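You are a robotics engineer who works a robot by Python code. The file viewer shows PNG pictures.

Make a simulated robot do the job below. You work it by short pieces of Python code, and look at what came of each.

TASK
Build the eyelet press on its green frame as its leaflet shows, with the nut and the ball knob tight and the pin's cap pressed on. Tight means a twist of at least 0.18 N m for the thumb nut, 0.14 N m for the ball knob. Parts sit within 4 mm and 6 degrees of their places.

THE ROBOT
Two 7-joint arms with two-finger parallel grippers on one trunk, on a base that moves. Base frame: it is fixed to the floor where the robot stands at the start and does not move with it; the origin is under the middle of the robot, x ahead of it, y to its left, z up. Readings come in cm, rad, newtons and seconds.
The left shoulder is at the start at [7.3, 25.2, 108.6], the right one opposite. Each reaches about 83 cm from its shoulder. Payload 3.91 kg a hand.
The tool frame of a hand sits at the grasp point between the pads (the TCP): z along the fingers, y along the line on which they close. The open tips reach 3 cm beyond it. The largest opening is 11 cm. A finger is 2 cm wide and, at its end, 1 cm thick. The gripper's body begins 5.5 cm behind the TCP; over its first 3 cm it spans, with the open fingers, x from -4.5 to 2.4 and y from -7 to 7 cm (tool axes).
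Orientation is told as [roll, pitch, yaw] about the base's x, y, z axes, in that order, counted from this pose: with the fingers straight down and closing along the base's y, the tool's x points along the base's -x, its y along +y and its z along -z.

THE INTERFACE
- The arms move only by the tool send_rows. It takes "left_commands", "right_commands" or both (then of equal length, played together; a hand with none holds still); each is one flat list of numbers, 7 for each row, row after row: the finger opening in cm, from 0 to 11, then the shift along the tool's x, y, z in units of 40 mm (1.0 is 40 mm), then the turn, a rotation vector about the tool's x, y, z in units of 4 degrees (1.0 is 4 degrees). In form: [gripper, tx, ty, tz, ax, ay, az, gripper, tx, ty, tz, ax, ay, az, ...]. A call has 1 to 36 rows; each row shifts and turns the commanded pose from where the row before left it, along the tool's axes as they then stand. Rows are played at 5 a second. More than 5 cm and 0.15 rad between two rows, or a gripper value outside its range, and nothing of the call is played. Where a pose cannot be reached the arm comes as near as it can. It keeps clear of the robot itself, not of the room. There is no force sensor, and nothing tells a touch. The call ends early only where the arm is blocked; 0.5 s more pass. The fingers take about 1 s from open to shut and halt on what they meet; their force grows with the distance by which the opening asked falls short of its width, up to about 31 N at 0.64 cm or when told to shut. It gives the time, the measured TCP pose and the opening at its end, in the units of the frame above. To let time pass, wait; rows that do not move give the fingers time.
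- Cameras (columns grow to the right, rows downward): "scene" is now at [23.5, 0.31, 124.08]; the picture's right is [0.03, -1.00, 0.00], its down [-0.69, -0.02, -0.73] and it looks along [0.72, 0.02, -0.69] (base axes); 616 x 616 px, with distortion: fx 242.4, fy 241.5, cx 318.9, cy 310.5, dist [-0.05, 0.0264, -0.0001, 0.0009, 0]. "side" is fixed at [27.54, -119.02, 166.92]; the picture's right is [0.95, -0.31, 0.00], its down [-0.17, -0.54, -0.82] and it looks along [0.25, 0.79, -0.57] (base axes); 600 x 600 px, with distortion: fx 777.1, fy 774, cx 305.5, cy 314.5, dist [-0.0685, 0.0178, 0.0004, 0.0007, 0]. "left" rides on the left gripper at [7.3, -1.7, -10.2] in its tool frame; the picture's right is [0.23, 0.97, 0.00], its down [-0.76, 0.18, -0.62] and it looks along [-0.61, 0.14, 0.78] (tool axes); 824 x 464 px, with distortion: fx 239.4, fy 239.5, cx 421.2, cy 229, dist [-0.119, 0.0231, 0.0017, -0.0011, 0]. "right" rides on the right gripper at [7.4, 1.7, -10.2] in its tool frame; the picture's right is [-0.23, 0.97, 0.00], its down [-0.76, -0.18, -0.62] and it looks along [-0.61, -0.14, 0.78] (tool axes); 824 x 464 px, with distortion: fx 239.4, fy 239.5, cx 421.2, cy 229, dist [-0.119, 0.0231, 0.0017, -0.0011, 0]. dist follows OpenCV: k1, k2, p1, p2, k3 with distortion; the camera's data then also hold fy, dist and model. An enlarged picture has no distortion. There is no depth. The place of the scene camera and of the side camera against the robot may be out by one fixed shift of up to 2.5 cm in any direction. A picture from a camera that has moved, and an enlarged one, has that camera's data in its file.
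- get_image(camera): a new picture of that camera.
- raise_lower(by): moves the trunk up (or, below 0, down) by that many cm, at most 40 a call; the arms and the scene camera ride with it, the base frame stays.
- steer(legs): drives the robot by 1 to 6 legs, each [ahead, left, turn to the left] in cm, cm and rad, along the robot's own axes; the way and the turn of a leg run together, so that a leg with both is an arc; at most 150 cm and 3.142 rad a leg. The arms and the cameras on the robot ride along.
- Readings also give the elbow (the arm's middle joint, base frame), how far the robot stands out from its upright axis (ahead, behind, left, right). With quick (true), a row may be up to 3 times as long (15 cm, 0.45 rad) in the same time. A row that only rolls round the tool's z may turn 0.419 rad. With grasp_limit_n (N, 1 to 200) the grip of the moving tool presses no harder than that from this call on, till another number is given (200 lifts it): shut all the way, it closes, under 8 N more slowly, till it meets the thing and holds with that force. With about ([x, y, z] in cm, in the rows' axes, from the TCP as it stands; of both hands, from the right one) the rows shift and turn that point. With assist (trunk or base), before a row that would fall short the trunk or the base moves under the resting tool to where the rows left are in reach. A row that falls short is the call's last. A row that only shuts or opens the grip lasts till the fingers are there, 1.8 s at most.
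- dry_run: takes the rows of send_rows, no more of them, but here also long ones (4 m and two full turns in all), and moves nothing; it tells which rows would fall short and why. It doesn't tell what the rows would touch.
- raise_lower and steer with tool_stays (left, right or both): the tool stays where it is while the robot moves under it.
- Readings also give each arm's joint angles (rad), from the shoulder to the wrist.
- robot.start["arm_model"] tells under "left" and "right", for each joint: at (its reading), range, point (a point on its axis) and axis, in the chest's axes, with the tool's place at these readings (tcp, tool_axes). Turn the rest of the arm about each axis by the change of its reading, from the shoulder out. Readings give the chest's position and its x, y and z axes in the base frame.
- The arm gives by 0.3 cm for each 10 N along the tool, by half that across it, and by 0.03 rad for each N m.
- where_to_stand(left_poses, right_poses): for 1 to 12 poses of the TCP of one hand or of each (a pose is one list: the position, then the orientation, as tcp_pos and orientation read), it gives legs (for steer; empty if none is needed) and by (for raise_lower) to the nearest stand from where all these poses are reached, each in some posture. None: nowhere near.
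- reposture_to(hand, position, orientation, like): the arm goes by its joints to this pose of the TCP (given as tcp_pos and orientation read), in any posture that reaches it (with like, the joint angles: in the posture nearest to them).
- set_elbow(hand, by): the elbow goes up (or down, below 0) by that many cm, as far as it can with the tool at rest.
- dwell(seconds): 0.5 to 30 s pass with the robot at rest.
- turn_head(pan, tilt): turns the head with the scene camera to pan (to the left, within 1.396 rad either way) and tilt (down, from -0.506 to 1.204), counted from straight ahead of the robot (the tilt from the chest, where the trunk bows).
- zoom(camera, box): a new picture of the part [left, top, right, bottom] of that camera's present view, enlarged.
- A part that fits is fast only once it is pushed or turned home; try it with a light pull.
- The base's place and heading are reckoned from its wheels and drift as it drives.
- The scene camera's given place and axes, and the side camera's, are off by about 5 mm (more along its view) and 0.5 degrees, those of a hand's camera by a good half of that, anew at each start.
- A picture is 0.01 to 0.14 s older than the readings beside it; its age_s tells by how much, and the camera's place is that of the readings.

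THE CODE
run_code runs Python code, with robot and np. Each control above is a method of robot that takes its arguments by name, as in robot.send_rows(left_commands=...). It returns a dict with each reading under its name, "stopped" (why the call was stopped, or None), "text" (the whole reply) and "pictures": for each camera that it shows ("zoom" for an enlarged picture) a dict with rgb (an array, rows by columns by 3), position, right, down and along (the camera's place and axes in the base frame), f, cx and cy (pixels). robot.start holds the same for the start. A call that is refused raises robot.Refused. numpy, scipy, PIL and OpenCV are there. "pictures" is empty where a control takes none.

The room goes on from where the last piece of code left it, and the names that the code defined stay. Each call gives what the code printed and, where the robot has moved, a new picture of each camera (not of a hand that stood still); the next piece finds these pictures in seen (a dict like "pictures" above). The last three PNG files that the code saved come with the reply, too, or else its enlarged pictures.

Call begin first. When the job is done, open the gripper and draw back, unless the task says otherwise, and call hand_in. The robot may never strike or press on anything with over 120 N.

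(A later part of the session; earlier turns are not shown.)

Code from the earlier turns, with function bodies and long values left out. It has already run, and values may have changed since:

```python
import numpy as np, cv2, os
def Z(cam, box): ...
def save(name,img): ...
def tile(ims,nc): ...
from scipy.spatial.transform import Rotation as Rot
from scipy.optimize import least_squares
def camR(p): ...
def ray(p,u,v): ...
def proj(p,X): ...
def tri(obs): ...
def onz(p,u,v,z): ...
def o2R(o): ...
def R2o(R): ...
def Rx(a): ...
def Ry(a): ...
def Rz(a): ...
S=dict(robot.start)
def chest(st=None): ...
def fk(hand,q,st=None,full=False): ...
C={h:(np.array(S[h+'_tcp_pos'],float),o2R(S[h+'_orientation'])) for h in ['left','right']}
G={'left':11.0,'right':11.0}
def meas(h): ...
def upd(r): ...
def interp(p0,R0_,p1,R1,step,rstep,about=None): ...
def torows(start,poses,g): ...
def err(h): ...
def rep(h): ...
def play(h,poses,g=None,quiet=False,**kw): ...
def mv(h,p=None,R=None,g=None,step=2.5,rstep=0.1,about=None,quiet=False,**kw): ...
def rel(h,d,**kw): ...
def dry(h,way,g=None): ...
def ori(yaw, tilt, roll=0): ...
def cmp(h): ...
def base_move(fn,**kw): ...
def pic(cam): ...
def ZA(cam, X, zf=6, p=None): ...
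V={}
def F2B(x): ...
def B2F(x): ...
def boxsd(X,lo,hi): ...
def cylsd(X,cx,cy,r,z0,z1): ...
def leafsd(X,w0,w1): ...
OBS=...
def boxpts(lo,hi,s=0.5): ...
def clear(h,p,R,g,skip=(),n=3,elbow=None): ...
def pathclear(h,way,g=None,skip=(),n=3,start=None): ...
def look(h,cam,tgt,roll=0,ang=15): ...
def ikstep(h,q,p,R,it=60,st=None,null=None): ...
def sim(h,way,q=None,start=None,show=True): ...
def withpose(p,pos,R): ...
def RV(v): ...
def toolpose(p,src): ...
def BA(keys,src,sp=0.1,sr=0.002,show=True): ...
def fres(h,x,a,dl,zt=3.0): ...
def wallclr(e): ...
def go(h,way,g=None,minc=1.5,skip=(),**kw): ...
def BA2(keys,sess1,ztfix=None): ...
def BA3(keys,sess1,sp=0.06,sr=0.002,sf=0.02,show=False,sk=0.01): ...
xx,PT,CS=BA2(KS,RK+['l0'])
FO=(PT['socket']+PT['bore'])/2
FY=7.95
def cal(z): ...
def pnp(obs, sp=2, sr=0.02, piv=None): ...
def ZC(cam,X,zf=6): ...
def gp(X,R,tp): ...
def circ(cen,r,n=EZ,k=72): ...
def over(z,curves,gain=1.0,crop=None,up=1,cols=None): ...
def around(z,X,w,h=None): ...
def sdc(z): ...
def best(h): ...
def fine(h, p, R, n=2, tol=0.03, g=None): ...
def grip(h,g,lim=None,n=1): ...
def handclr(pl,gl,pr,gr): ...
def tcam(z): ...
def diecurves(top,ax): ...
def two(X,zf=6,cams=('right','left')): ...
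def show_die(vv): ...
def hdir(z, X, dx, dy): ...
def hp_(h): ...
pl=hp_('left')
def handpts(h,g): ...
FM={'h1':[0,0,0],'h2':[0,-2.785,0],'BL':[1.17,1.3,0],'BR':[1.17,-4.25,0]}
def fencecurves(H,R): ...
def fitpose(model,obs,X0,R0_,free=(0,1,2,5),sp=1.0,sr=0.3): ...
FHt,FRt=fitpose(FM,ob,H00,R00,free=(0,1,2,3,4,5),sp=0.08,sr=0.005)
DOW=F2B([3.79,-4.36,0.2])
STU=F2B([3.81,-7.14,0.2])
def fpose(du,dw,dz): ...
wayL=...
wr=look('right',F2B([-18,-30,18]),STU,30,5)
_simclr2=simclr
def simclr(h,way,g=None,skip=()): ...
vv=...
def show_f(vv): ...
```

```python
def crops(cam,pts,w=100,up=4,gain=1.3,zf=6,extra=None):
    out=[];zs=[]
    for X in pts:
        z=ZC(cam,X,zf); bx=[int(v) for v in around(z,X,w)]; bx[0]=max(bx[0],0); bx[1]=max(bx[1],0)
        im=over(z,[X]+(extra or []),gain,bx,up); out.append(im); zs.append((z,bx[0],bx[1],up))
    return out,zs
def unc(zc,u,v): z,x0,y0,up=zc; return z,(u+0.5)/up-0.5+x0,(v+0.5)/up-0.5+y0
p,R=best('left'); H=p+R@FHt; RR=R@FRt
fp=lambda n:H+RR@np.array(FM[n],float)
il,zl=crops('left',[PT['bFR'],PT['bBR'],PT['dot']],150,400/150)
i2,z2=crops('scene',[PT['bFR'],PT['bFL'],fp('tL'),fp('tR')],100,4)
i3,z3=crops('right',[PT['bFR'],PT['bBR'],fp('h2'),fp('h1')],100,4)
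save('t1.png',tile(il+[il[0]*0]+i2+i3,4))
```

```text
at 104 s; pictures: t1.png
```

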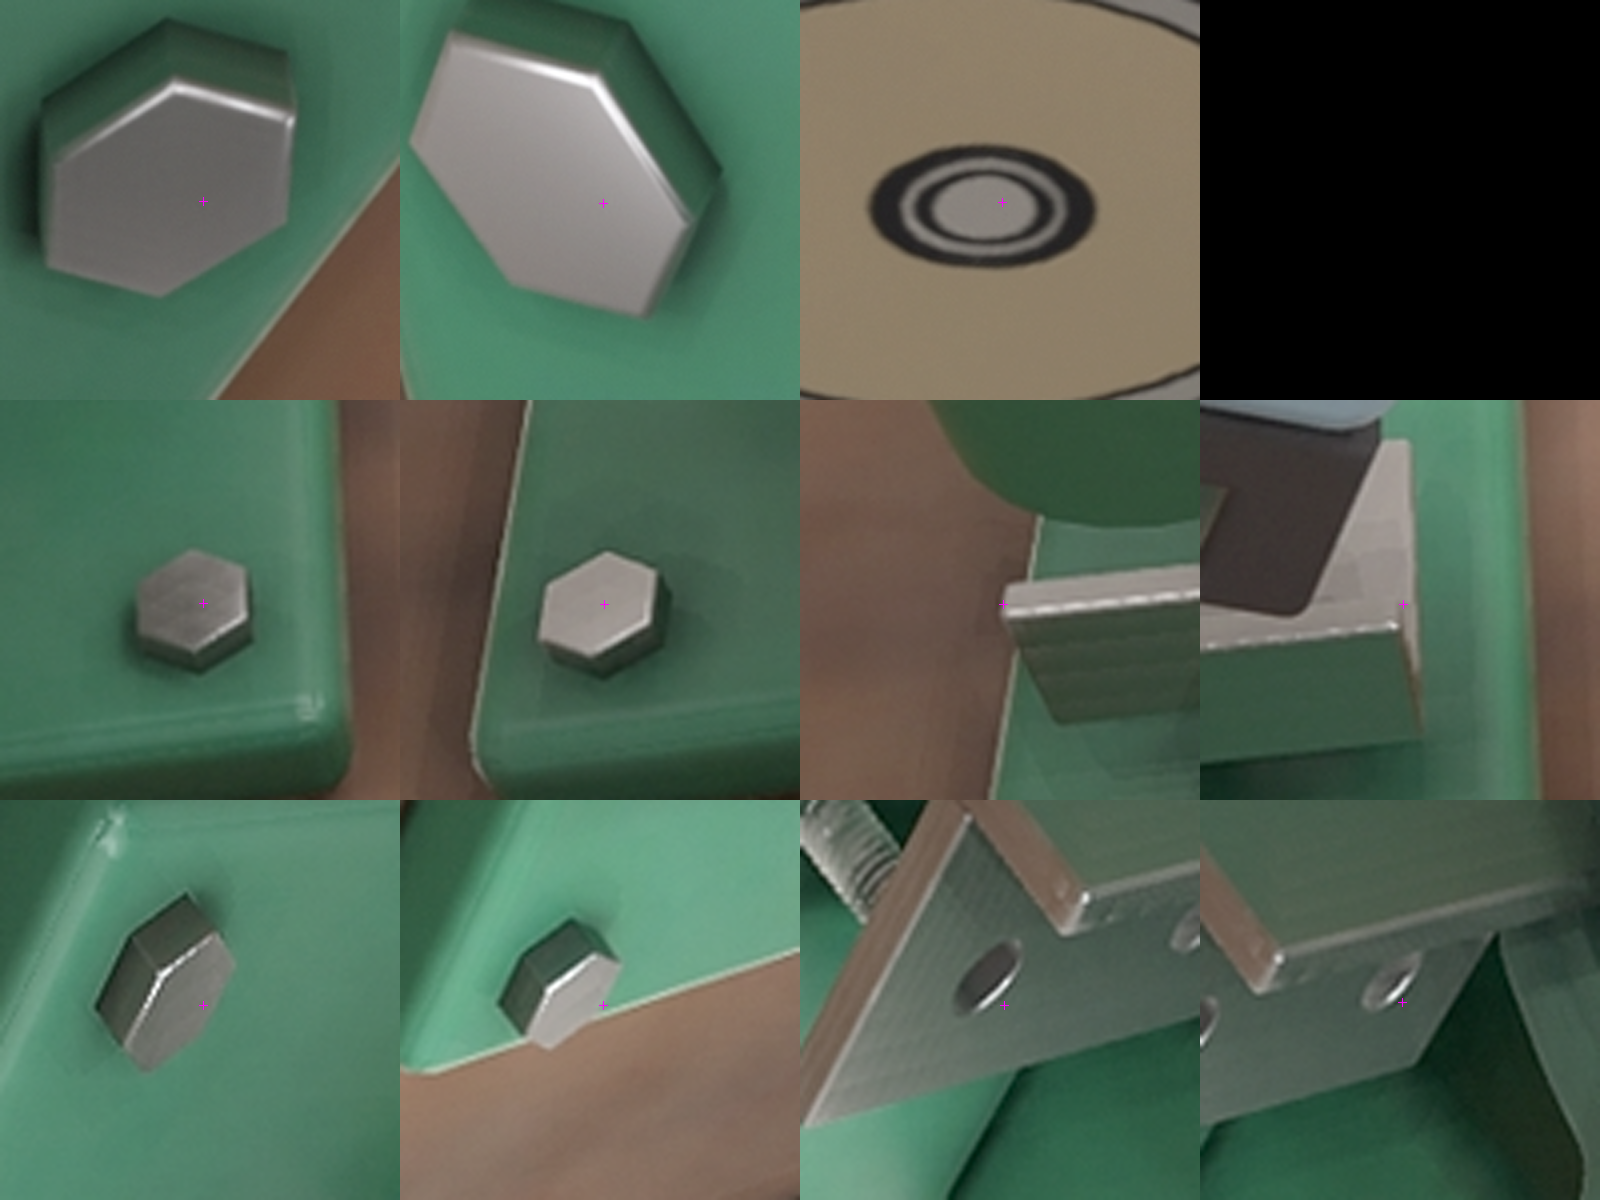

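```python
def joint(fix,obj,model,H0,R0_,sp=0.3,sr=0.015,cp=0.12,cr=0.004,sig=0.8):
    # fix: (cam, X, u, v) on the frame; obj: (cam, name, u, v) on the part
    names=sorted({z['cam'] for z,*_ in fix+obj})
    def cz(z,x):
        dlt=x[6+6*names.index(z['cam']):][:6]; return withpose(z,z['position']+dlt[:3],RV(dlt[3:])@camR(z))
    def f(x):
        H=H0+x[:3];R=RV(x[3:6])@R0_
        r=[(proj(cz(z,x),X)-[u,v])/sig for z,X,u,v in fix]+[(proj(cz(z,x),H+R@np.array(model[n],float))-[u,v])/sig for z,n,u,v in obj]
        return np.r_[np.concatenate(r),x[:3]/sp,x[3:6]/sr,(x[6:].reshape(-1,6)/np.r_[[cp]*3,[cr]*3]).ravel()]
    s=least_squares(f,np.zeros(6+6*len(names)),loss='soft_l1',f_scale=2,x_scale='jac')
    sd_=np.sqrt(np.diag(np.linalg.inv(s.jac.T@s.jac)))
    print('px',(s.fun[:2*len(fix+obj)]*sig).round(1)); print('shift',s.x[:3],'+-',sd_[:3],'turn',np.degrees(s.x[3:6]),'+-',np.degrees(sd_[3:6]))
    return H0+s.x[:3],RV(s.x[3:6])@R0_,{n:(lambda z,x=s.x:cz(z,x)) for n in names}
def O(zc,what,u,v): z,uu,vv_=unc(zc,u,v); return (z,what,uu,vv_)
fix=[O(zl[0],PT['bFR'],169,189),O(zl[1],PT['bBR'],150,178),O(zl[2],PT['dot'],183,206),O(z2[0],PT['bFR'],193,201),O(z2[1],PT['bFL'],200,204),O(z3[0],PT['bFR'],180,200),O(z3[1],PT['bBR'],173,200)]
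obj=[O(z3[2],'h2',188,178),O(z3[3],'h1',192,183),O(z2[2],'tL',205,197),O(z2[3],'tR',198,212),(vv['left'],'h2',640/1.5,286/1.5),(vv['left'],'h1',600/1.5,537/1.5),(vv['left'],'BL',466/1.5,599/1.5),(vv['left'],'BR',496/1.5,68/1.5)]
H2,R2,_=joint(fix,obj,FM,H,RR)
print('h1',B2F(H2),'h2',B2F(H2+R2@FM['h2']),'tL',B2F(H2+R2@FM['tL']),np.degrees(Rot.from_matrix(Rz(-FY)@R2).as_rotvec()))
```

```text
px [ 0.1 -1.3  0.4  6.9 -0.4 -0.8  1.1 -0.5 -0.1 -1.6 -0.2 -0.5  0.9 -0.4  0.2  0.9 -0.7  0.1 -2.   1.3  0.6  0.7  0.5  1.7 -0.  -0.3 -0.5  0.1 -0.2 -1.1]
shift [-0.177 -0.052  0.041] +- [0.009 0.025 0.023] turn [ 0.286  0.754 -0.274] +- [0.291 0.534 0.151]
h1 [ 3.612 -4.256  2.135] h2 [ 3.605 -7.041  2.115] tL [1.699 3.241 3.204] [ 0.41   0.44  -0.146]
at 104 s; pictures: none, as the robot has not moved
```

```python
rel('left',Rz(FY)@[0.19,-0.10,0],quiet=True)
rel('left',[0,0,-0.3],step=0.15)
a=ZC('left',F2B([3.8,-5.7,1.5]),5)
rel('left',[0,0,-0.45],step=0.15)
b=ZC('left',F2B([3.8,-5.7,1.2]),5); c_=ZC('right',F2B([3.8,-5.7,1.2]),6)
save('t1.png',tile([over(a,[],1.3,[250,0,700,460]),over(b,[],1.3,[250,0,700,460]),over(c_,[],1.3,around(c_,F2B([3.8,-5.7,1.2]),230),2)],3))
```

```text
left tcp [64.43 -1.09 86.63] err [ 0.03  -0.142 -0.102] rot [ 0.052 -0.257 -0.02 ] grip 0.35 q [2.354, 0.255, -2.073, 1.48, -1.405, 1.587, -0.286] elb [50.46, 15.58, 115.18]
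left tcp [64.42 -0.99 86.42] err [ 0.02  -0.042  0.138] rot [-0.201 -0.505 -0.058] grip 0.33 q [2.351, 0.257, -2.073, 1.484, -1.41, 1.581, -0.283] elb [50.48, 15.51, 115.04]
at 106 s; pictures: scene, left, side, t1.png
```

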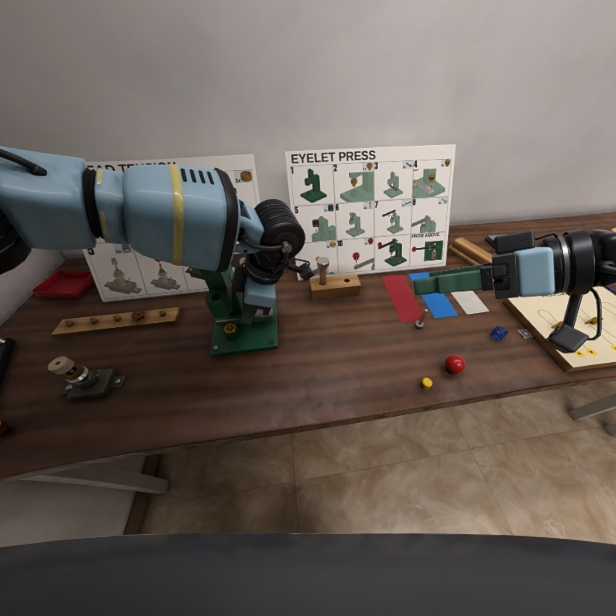

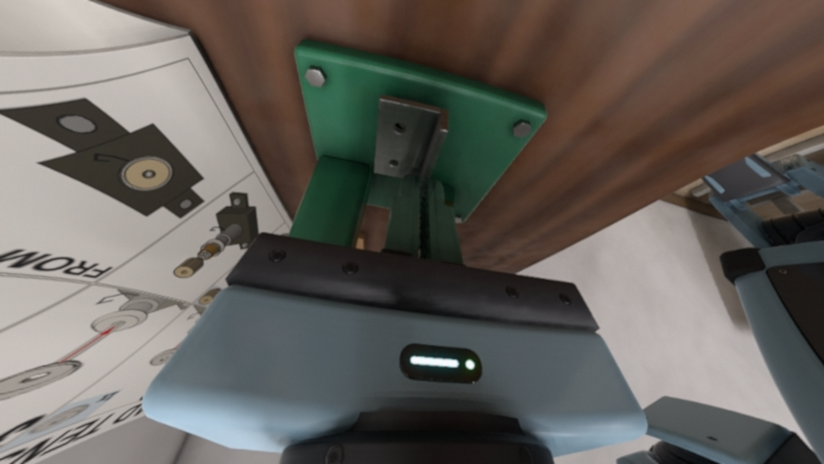

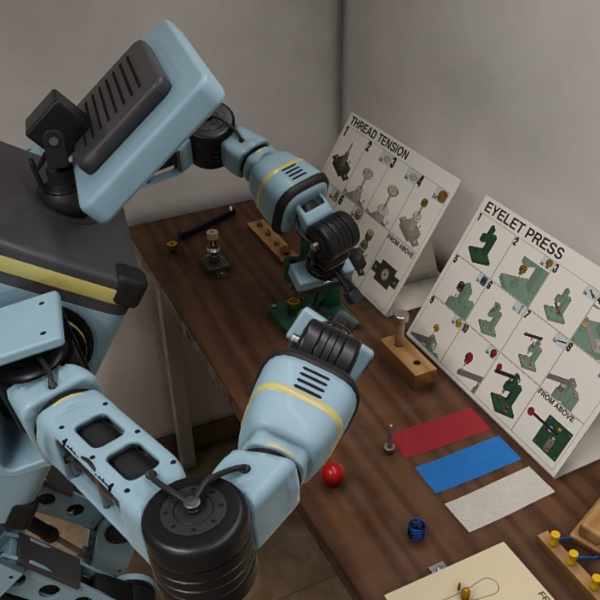

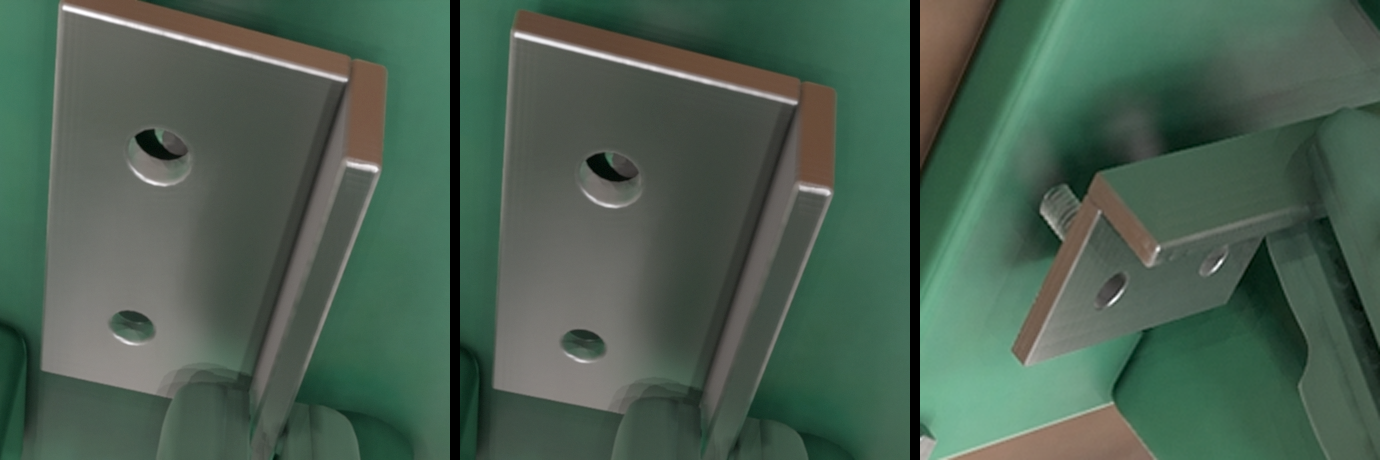

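```python
def crop(z,box,up,gain=1.3,cv=()): return over(z,list(cv),gain,box,up)
rel('left',[0,0,0.4],step=0.15)
c2=ZC('left',F2B([3.8,-7.1,1.6]),6)
save('t1.png',tile([crop(a,[360,100,460,200],6,1.6),crop(b,[350,120,450,220],6,1.6),crop(c2,around(c2,F2B([3.8,-7.1,1.75]),120),5,1.6),crop(CS['r4'],[380,350,450,420],8.5),crop(CS['r1'],[260,150,360,210],6)],3))
```

```text
left tcp [64.43 -0.96 86.47] err [ 0.03  -0.012 -0.212] rot [-0.013 -0.214 -0.11 ] grip 0.33 q [2.351, 0.257, -2.073, 1.482, -1.407, 1.587, -0.286] elb [50.51, 15.56, 115.19]
at 107 s; pictures: scene, side, t1.png
```

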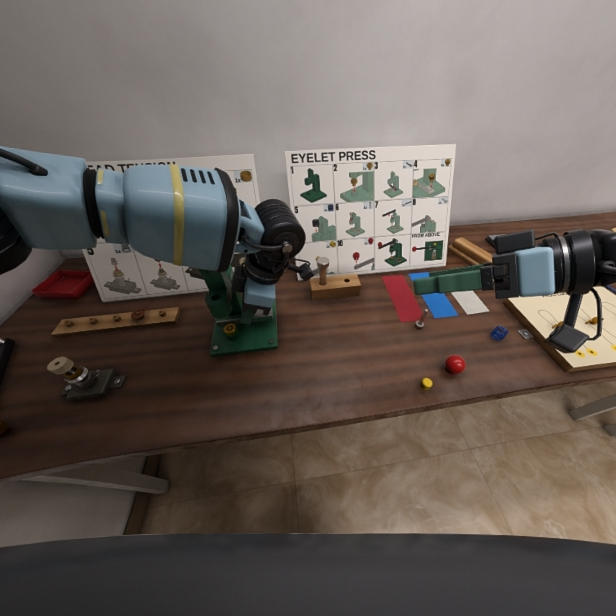

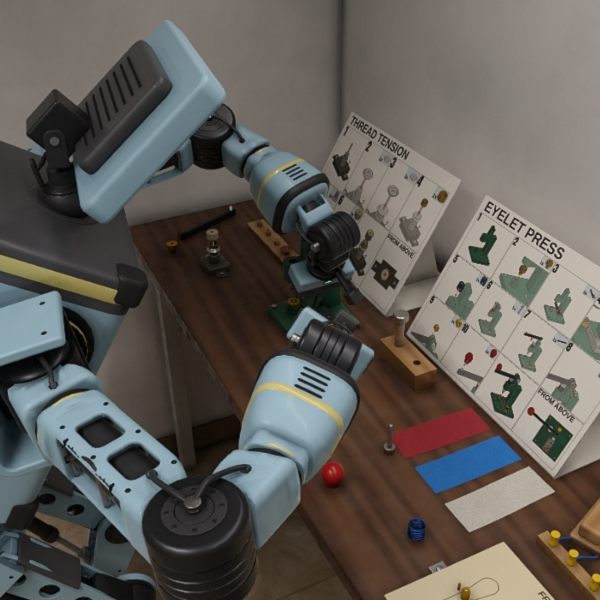

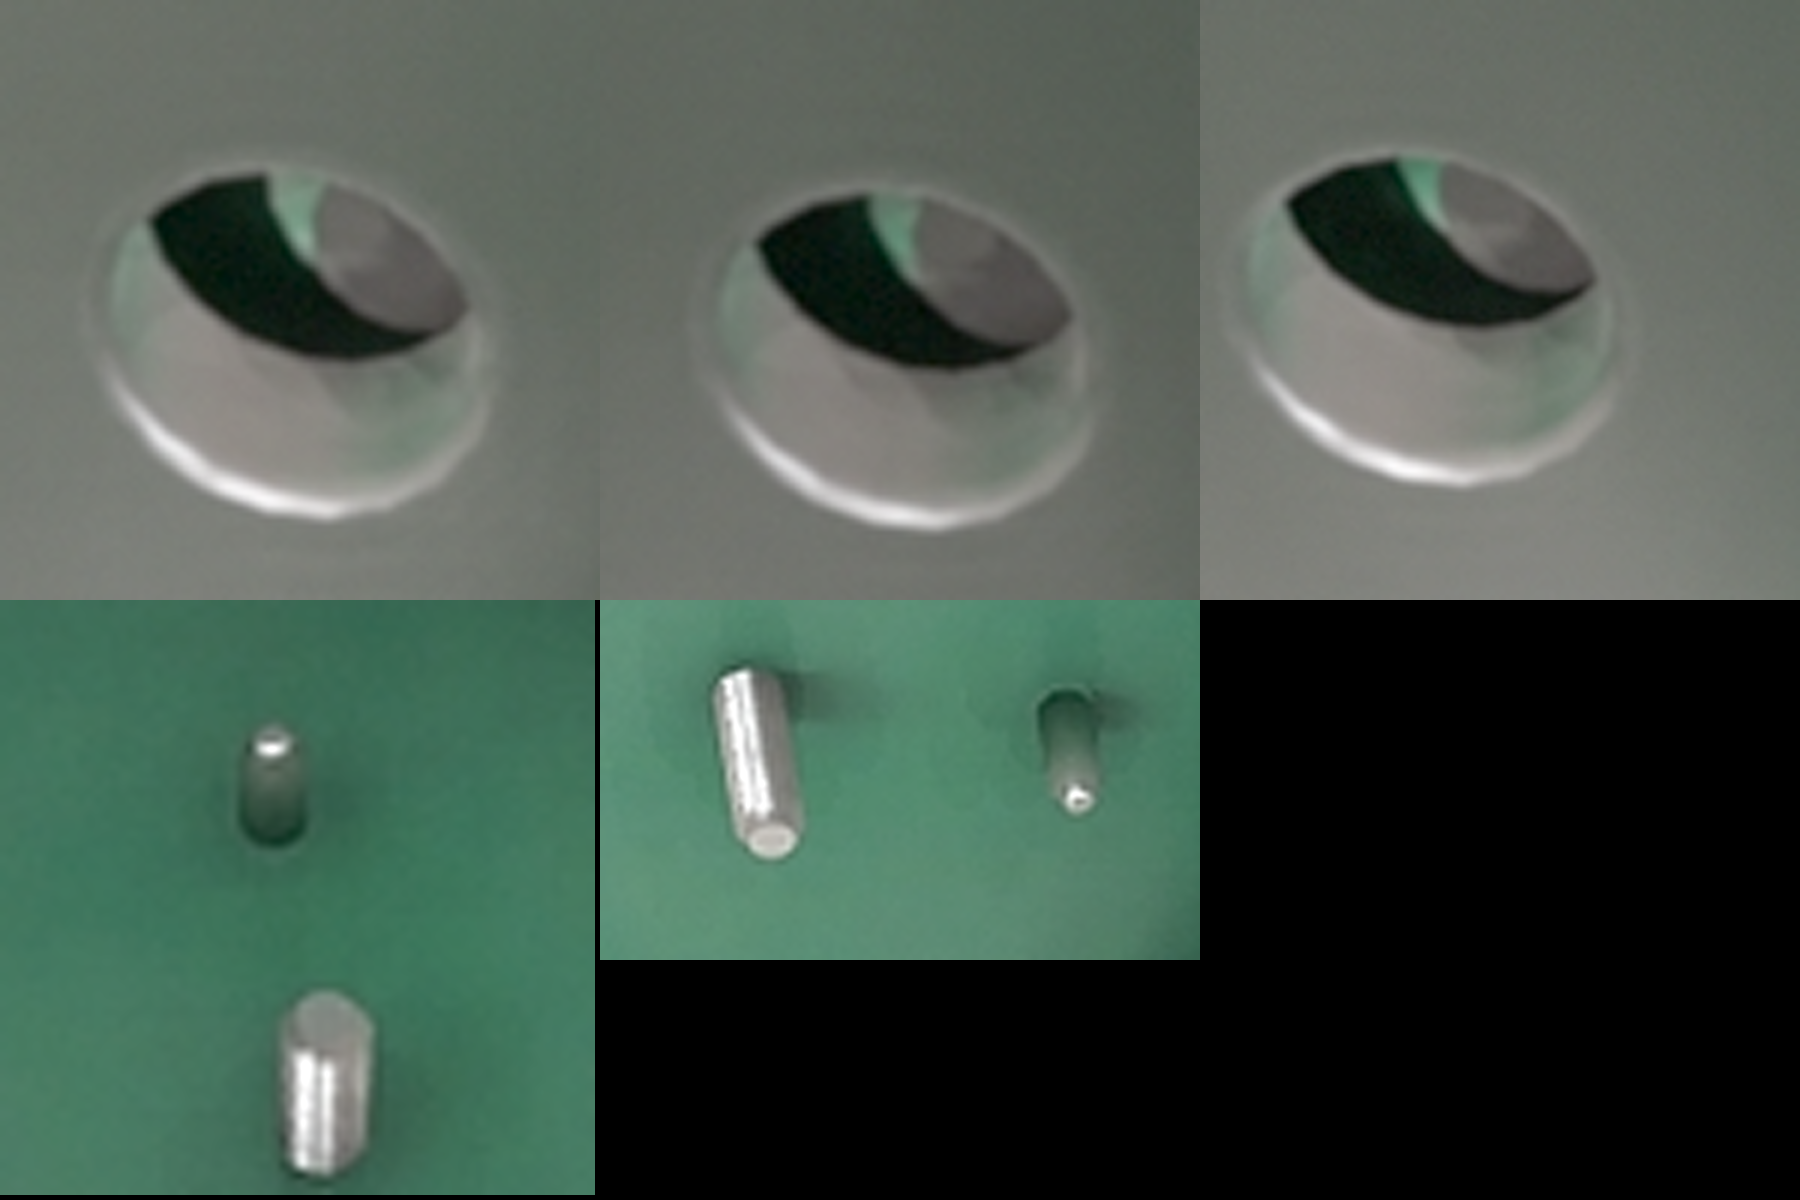

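```python
rel('left',[0,0,0.08],quiet=True)
rel('left',Rz(FY)@[-0.15,0.05,0])
def holeview(up=4):
    p,R=best('left'); H=p+R@FHt; RR=R@FRt; z=ZC('left',H+RR@[0,-1.4,0],6)
    return crop(z,around(z,H+RR@[0,-1.5,0],160,360),2.5,1.5)
h1_=holeview()
rel('left',[0,0,-0.2],step=0.1)
h2_=holeview()
save('t1.png',tile([h1_,h2_],2))
```

```text
left tcp [64.33 -0.81 86.55] err [ 0.085  0.109 -0.212] rot [ 0.003 -0.317 -0.158] grip 0.33 q [2.353, 0.26, -2.072, 1.492, -1.407, 1.585, -0.279] elb [50.32, 15.74, 114.95]
left tcp [64.17 -0.89 86.61] err [-0.075  0.029  0.048] rot [-0.013 -0.214 -0.11 ] grip 0.33 q [2.353, 0.262, -2.073, 1.496, -1.408, 1.585, -0.276] elb [50.43, 15.41, 115.17]
at 109 s; pictures: scene, left, side, t1.png
```

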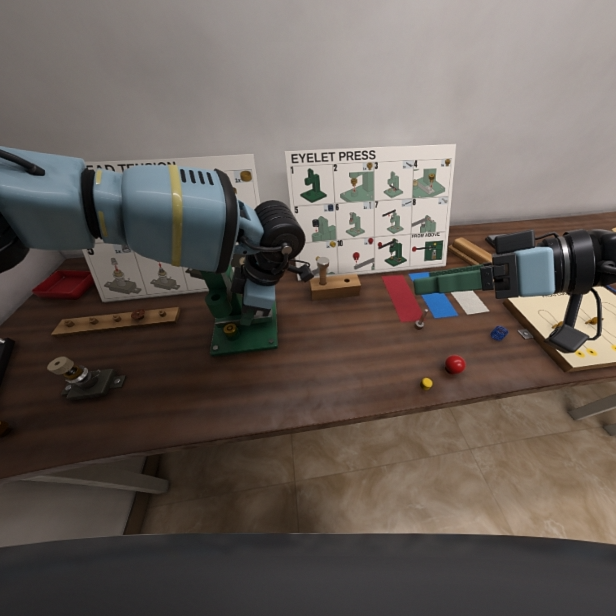

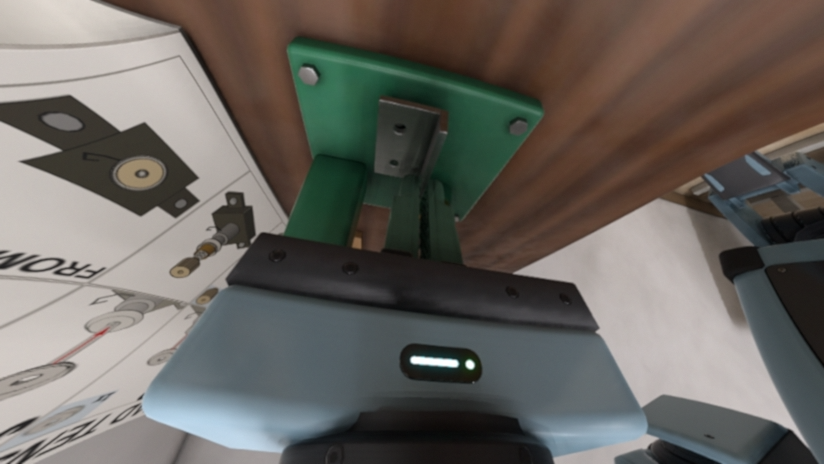

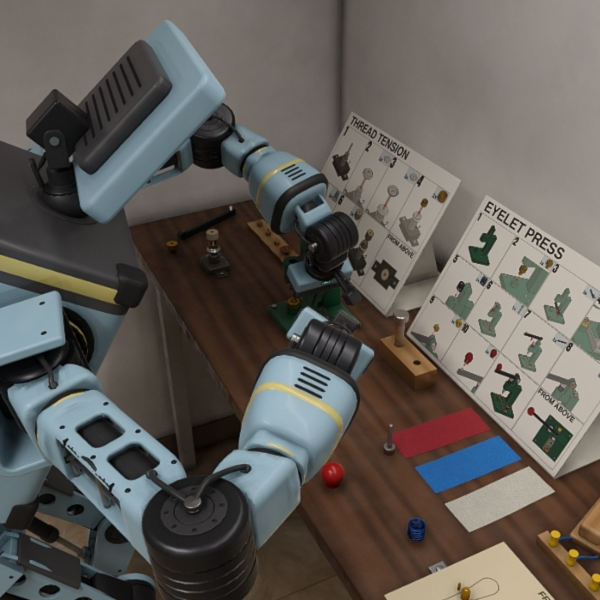

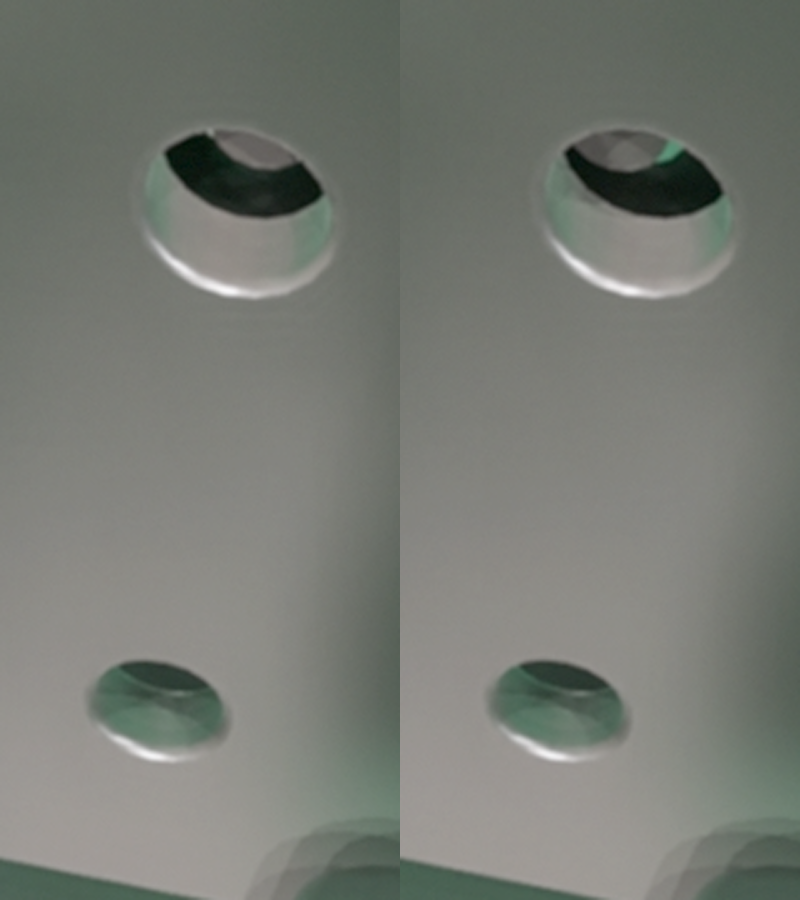

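```python
mv('left',[64.28,-0.87,86.15],step=0.1)
h1_=holeview()
save('t1.png',h1_)
```

```text
left tcp [64.32 -0.86 86.1 ] err [ 0.04  0.01 -0.05] rot [-0.013 -0.214 -0.11 ] grip 0.33 q [2.346, 0.258, -2.075, 1.489, -1.414, 1.58, -0.279] elb [50.32, 15.77, 114.98]
at 110 s; pictures: scene, left, side, t1.png
```

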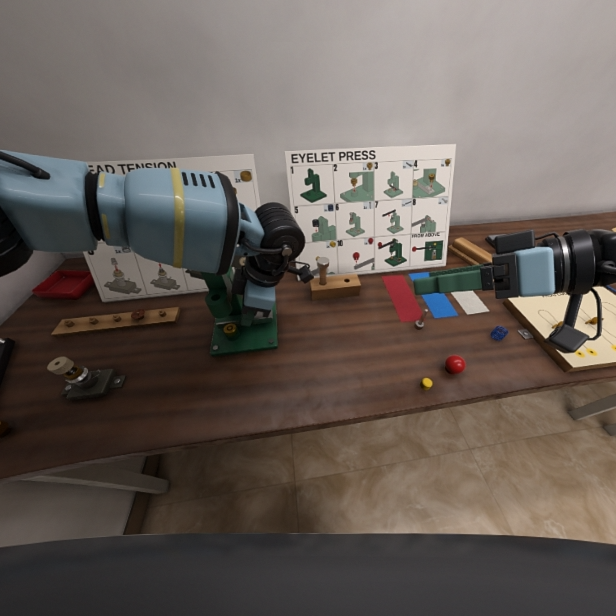

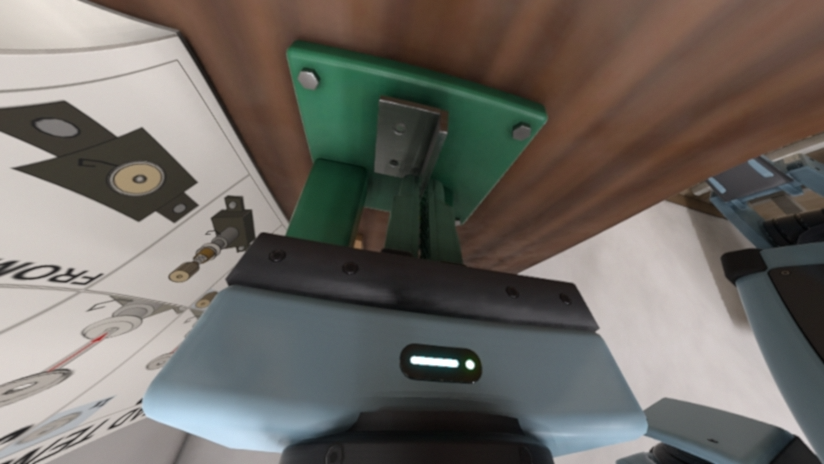

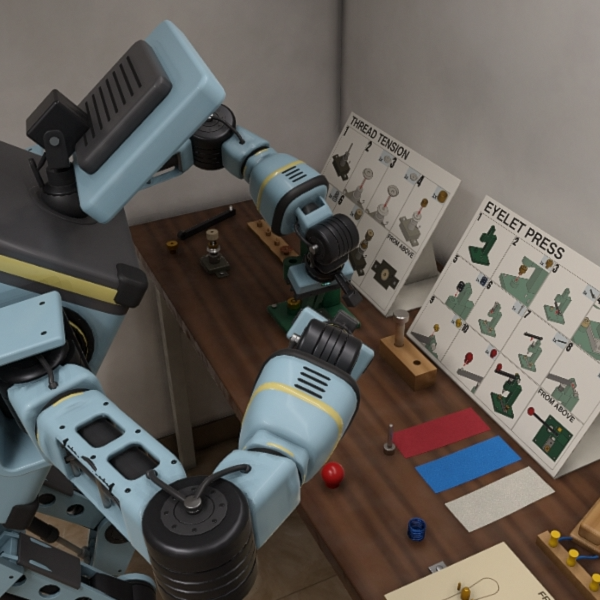

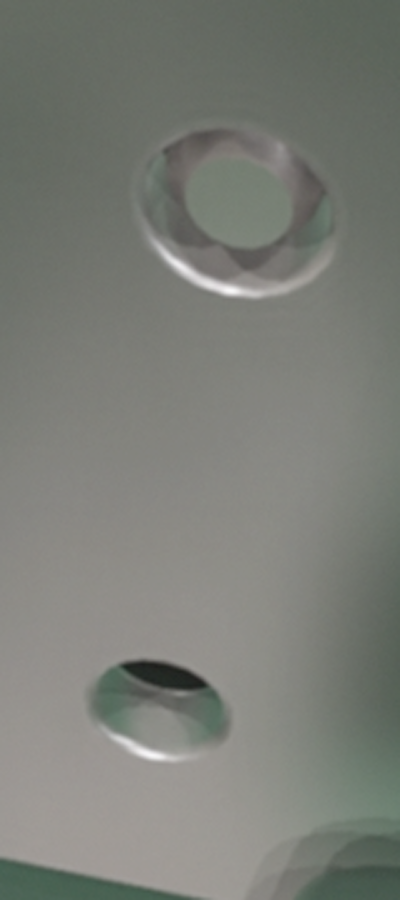

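```python
mv('left',[64.29,-0.87,85.65],step=0.1)
h1_=holeview()
e,_=err('left')
if e[2]<0.12:
    mv('left',[64.29,-0.87,85.2],step=0.1)
h2_=holeview()
c_=ZC('right',F2B([3.8,-5.7,0.8]),6)
save('t1.png',tile([h1_,h2_,crop(c_,around(c_,F2B([3.8,-5.7,0.8]),200,400),2.2)],3))
```

```text
left tcp [64.34 -0.89 85.69] err [ 0.05 -0.02  0.04] rot [-0.013 -0.214 -0.11 ] grip 0.33 q [2.335, 0.257, -2.079, 1.484, -1.419, 1.573, -0.278] elb [50.54, 15.47, 114.33]
left tcp [64.51 -0.96 85.18] err [ 0.22 -0.09 -0.02] rot [ 0.675 -0.165 -0.136] grip 0.33 q [2.328, 0.248, -2.084, 1.477, -1.426, 1.574, -0.278] elb [50.34, 15.26, 114.01]
at 113 s; pictures: scene, left, side, t1.png
```

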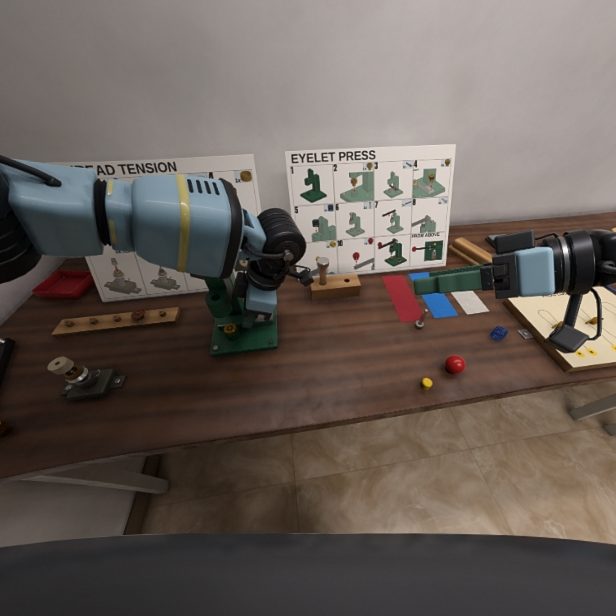

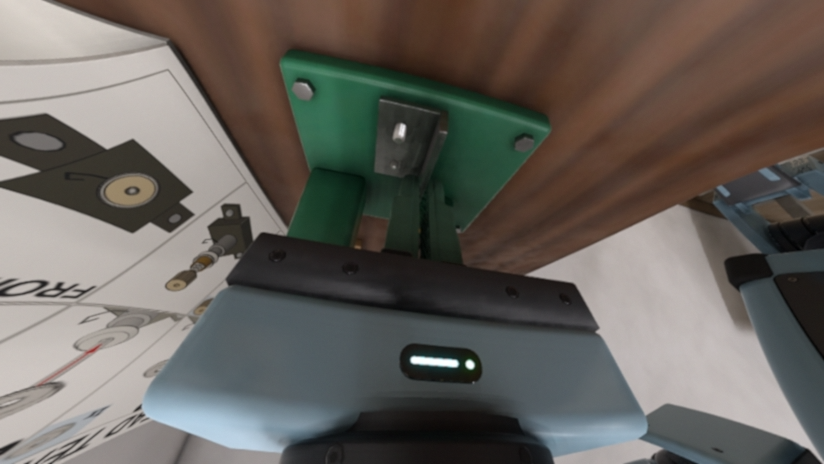

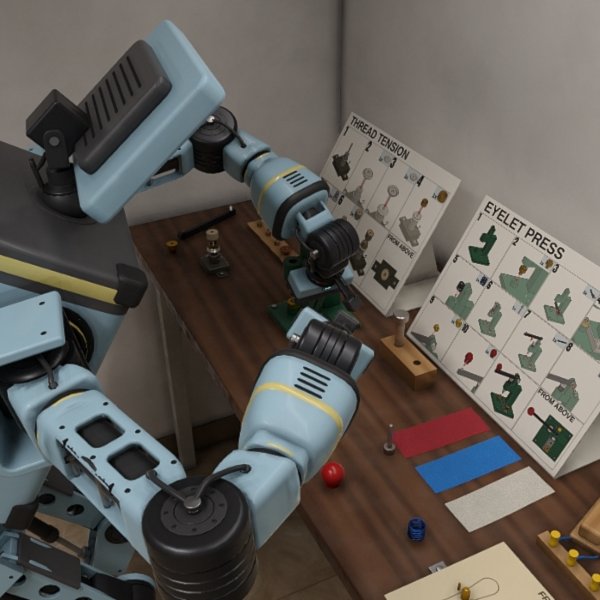

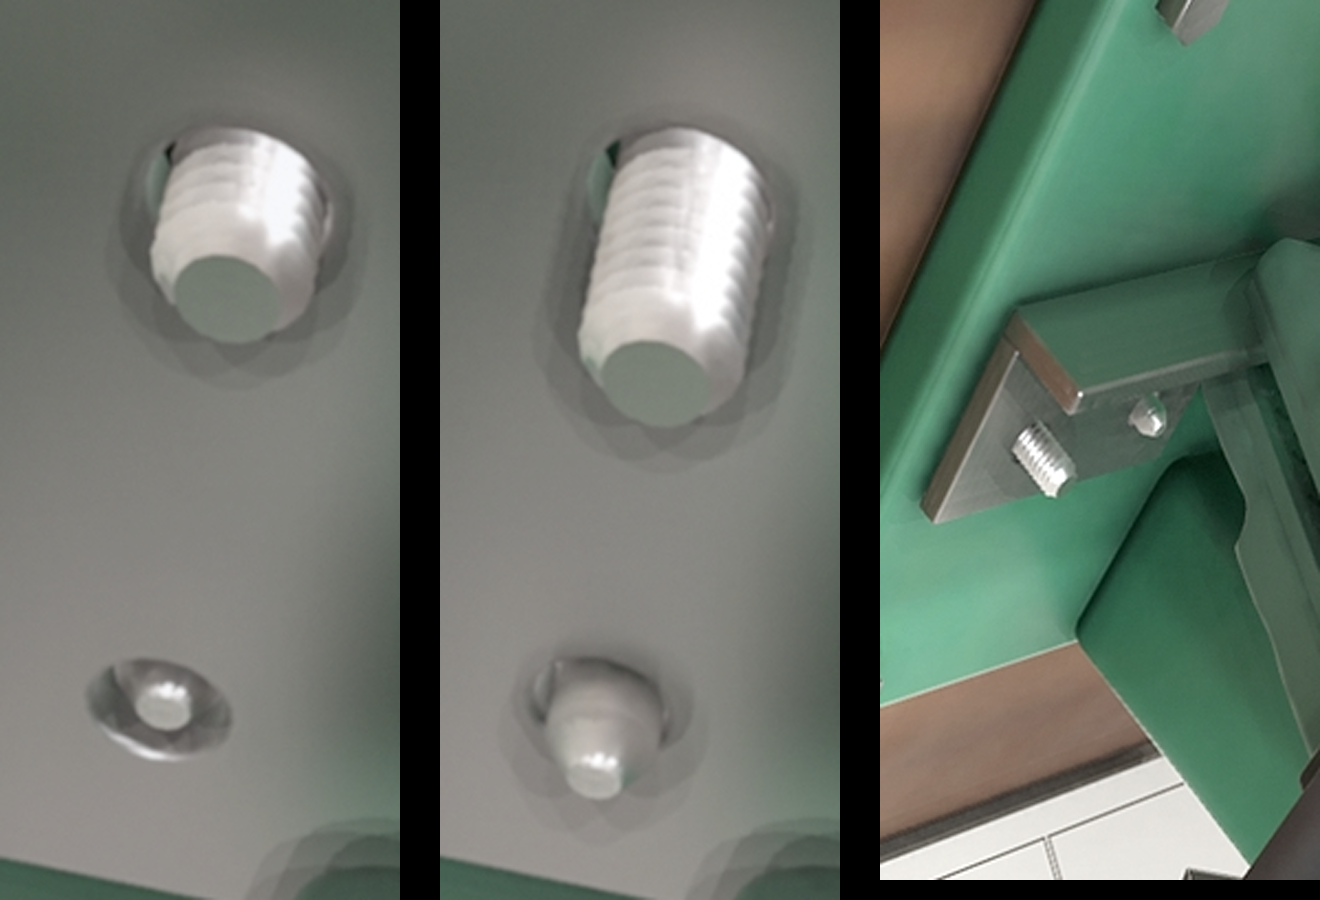

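```python
mv('left',[64.29,-0.87,85.08],step=0.1)
grip('left',1.0)
rel('left',Rz(FY)@[0,-0.3,2.0],step=0.5,quiet=True)
go('left',[(C['left'][0]+Rz(FY)@[0,-3,2],C['left'][1])],minc=0.7,step=1)
z=ZC('left',F2B([3.8,-5,0.5]),5); c_=ZC('right',F2B([3.0,-3,0.8]),6); s_=ZC('scene',F2B([3.0,-3,0.8]),6)
save('t1.png',tile([over(z,fencecurves(DOW+[0,0,0.3],Rz(FY)),1.3),over(c_,[],1.3)],1))
```

```text
left tcp [64.51 -0.96 85.16] err [ 0.22 -0.09  0.08] rot [ 0.69  -0.267 -0.185] grip 0.33 q [2.327, 0.248, -2.084, 1.475, -1.426, 1.574, -0.276] elb [50.43, 15.06, 114.23]
grip left 1.04 err [ 0.01 -0.15 -0.16] [ 0.195 -0.446 -0.174]
clear [(2.41, 'finger', 'socket'), (2.6, 'back', 'clevis'), (2.96, 'finger', 'column')]
left tcp [64.72 -4.2  88.97] err [-0.026 -0.062 -0.11 ] rot [ 0.06  -0.308  0.013] grip 1.03 q [2.363, 0.18, -2.025, 1.407, -1.37, 1.644, -0.288] elb [50.69, 12.91, 115.58]
at 116 s; pictures: scene, left, side, t1.png
```

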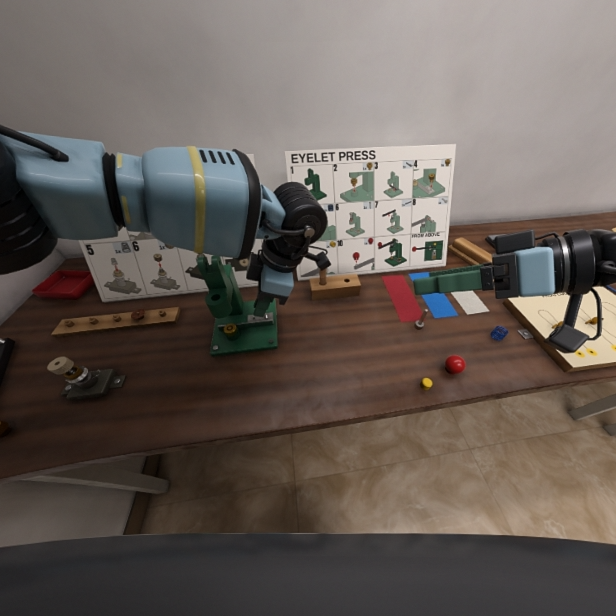

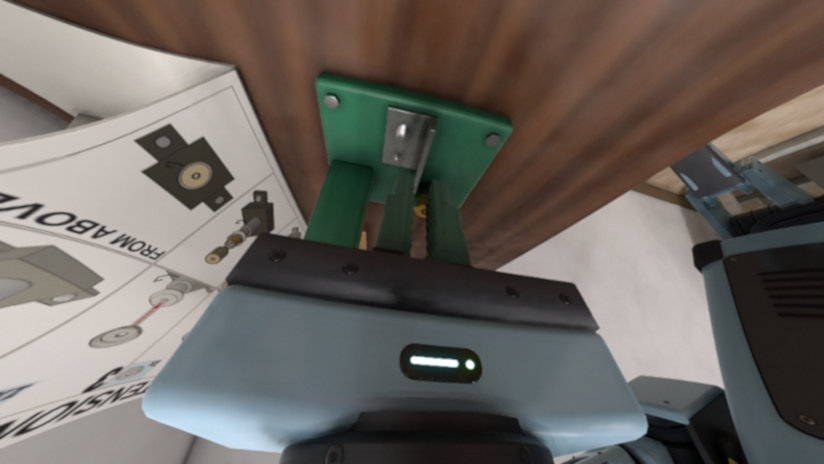

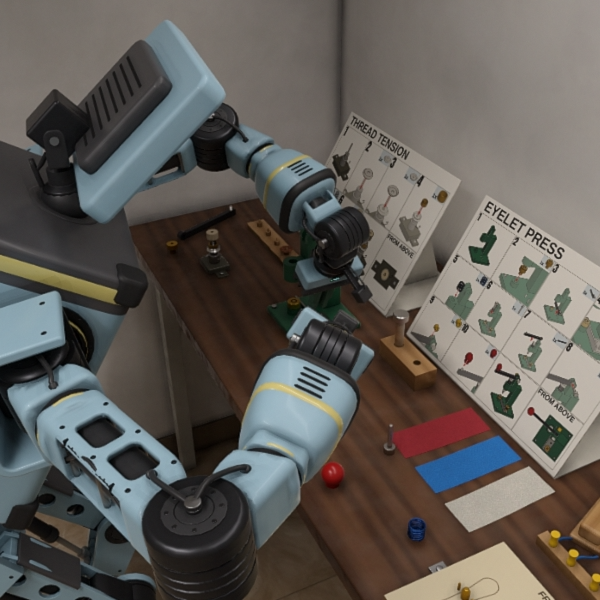

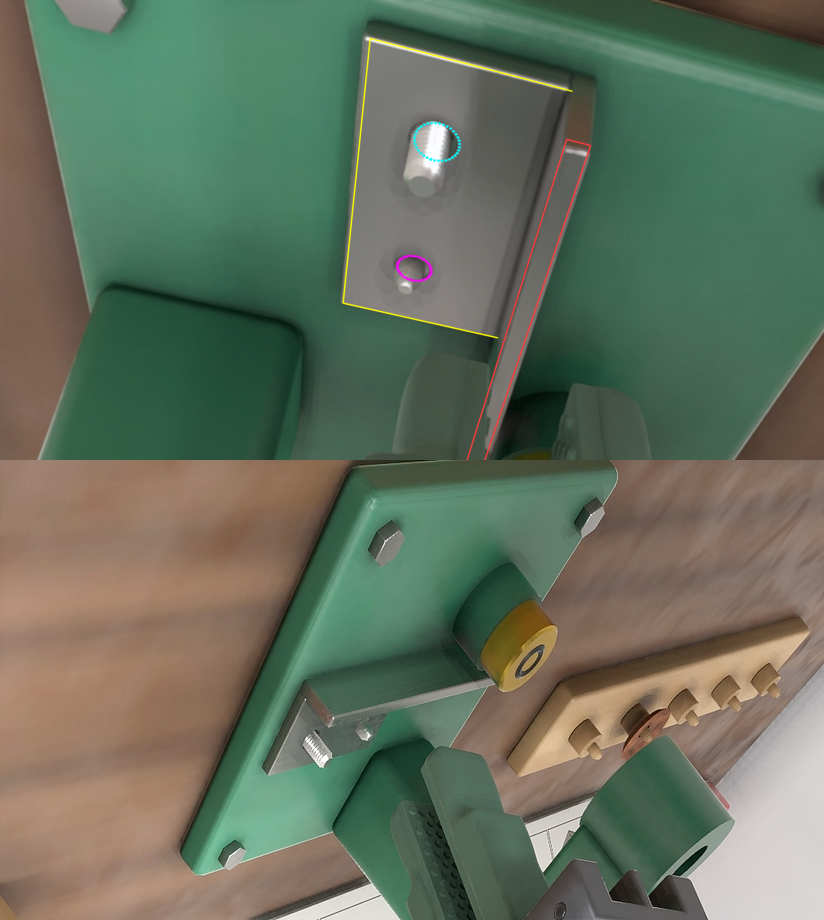

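```python
OBS['fence']=lambda X:boxsd(X,[1.67,-8.6,0],[2.03,3.15,1.5])
NUT0=B2F(onz(cal(pl),519,221,FO[2]+0.8)); print(NUT0, B2F(tri([(V['f5'],774,587-460),(CS['r4'],193,532-460)])[0]))
way=[(F2B([-12,-7,12]),ori(FY+85,20)),(F2B([-12,10,15]),ori(FY+80,15)),(F2B([-12,30,16]),ori(FY+80,12)),(F2B([-13,40,11]),ori(FY+80,15))]
print(simclr('left',way,6))
go('left',way[:3],g=6)
V['n0']=ZC('left',F2B([-14,42,0.5]),6)
go('left',way[3:],g=6)
V['n1']=ZC('left',F2B([-14,42,0.5]),6); V['n2']=ZC('side',F2B([-14,42,0.5]),6)
save('t1.png',tile([over(V[k],[],1.3) for k in ('n0','n1')],1)); save('t2.png',over(V['n2'],[],1.3))
```

```text
[-13.828  35.654   0.8  ] [-13.292  36.316   0.97 ]
([(2.96, 'fore', 'wall'), (3.6, 'finger', 'head'), (3.78, 'finger', 'fence'), (3.81, 'finger', 'column')], 0.0, array([ 2.74,  1.85, -2.01,  2.13, -1.88,  1.87, -1.35]))
clear [(3.38, 'fore', 'wall'), (3.6, 'finger', 'head'), (3.78, 'finger', 'fence')]
left tcp [46.02 31.14 97.2 ] err [ 0.228  0.008 -0.18 ] rot [ 0.202 -0.063 -0.07 ] grip 6.03 q [2.697, 1.599, -1.904, 2.236, -1.604, 1.902, -0.993] elb [20.02, 43.31, 109.08]
clear [(2.82, 'fore', 'wall'), (5.82, 'finger', 'tension'), (9.04, 'finger', 'lever')]
left tcp [43.45 40.89 92.17] err [ 0.031 -0.008 -0.21 ] rot [ 0.075  0.163 -0.014] grip 6.03 q [2.538, 1.822, -1.88, 2.124, -1.859, 1.796, -1.332] elb [13.65, 42.72, 105.7]
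at 123 s; pictures: scene, left, side, t1.png, t2.png
```

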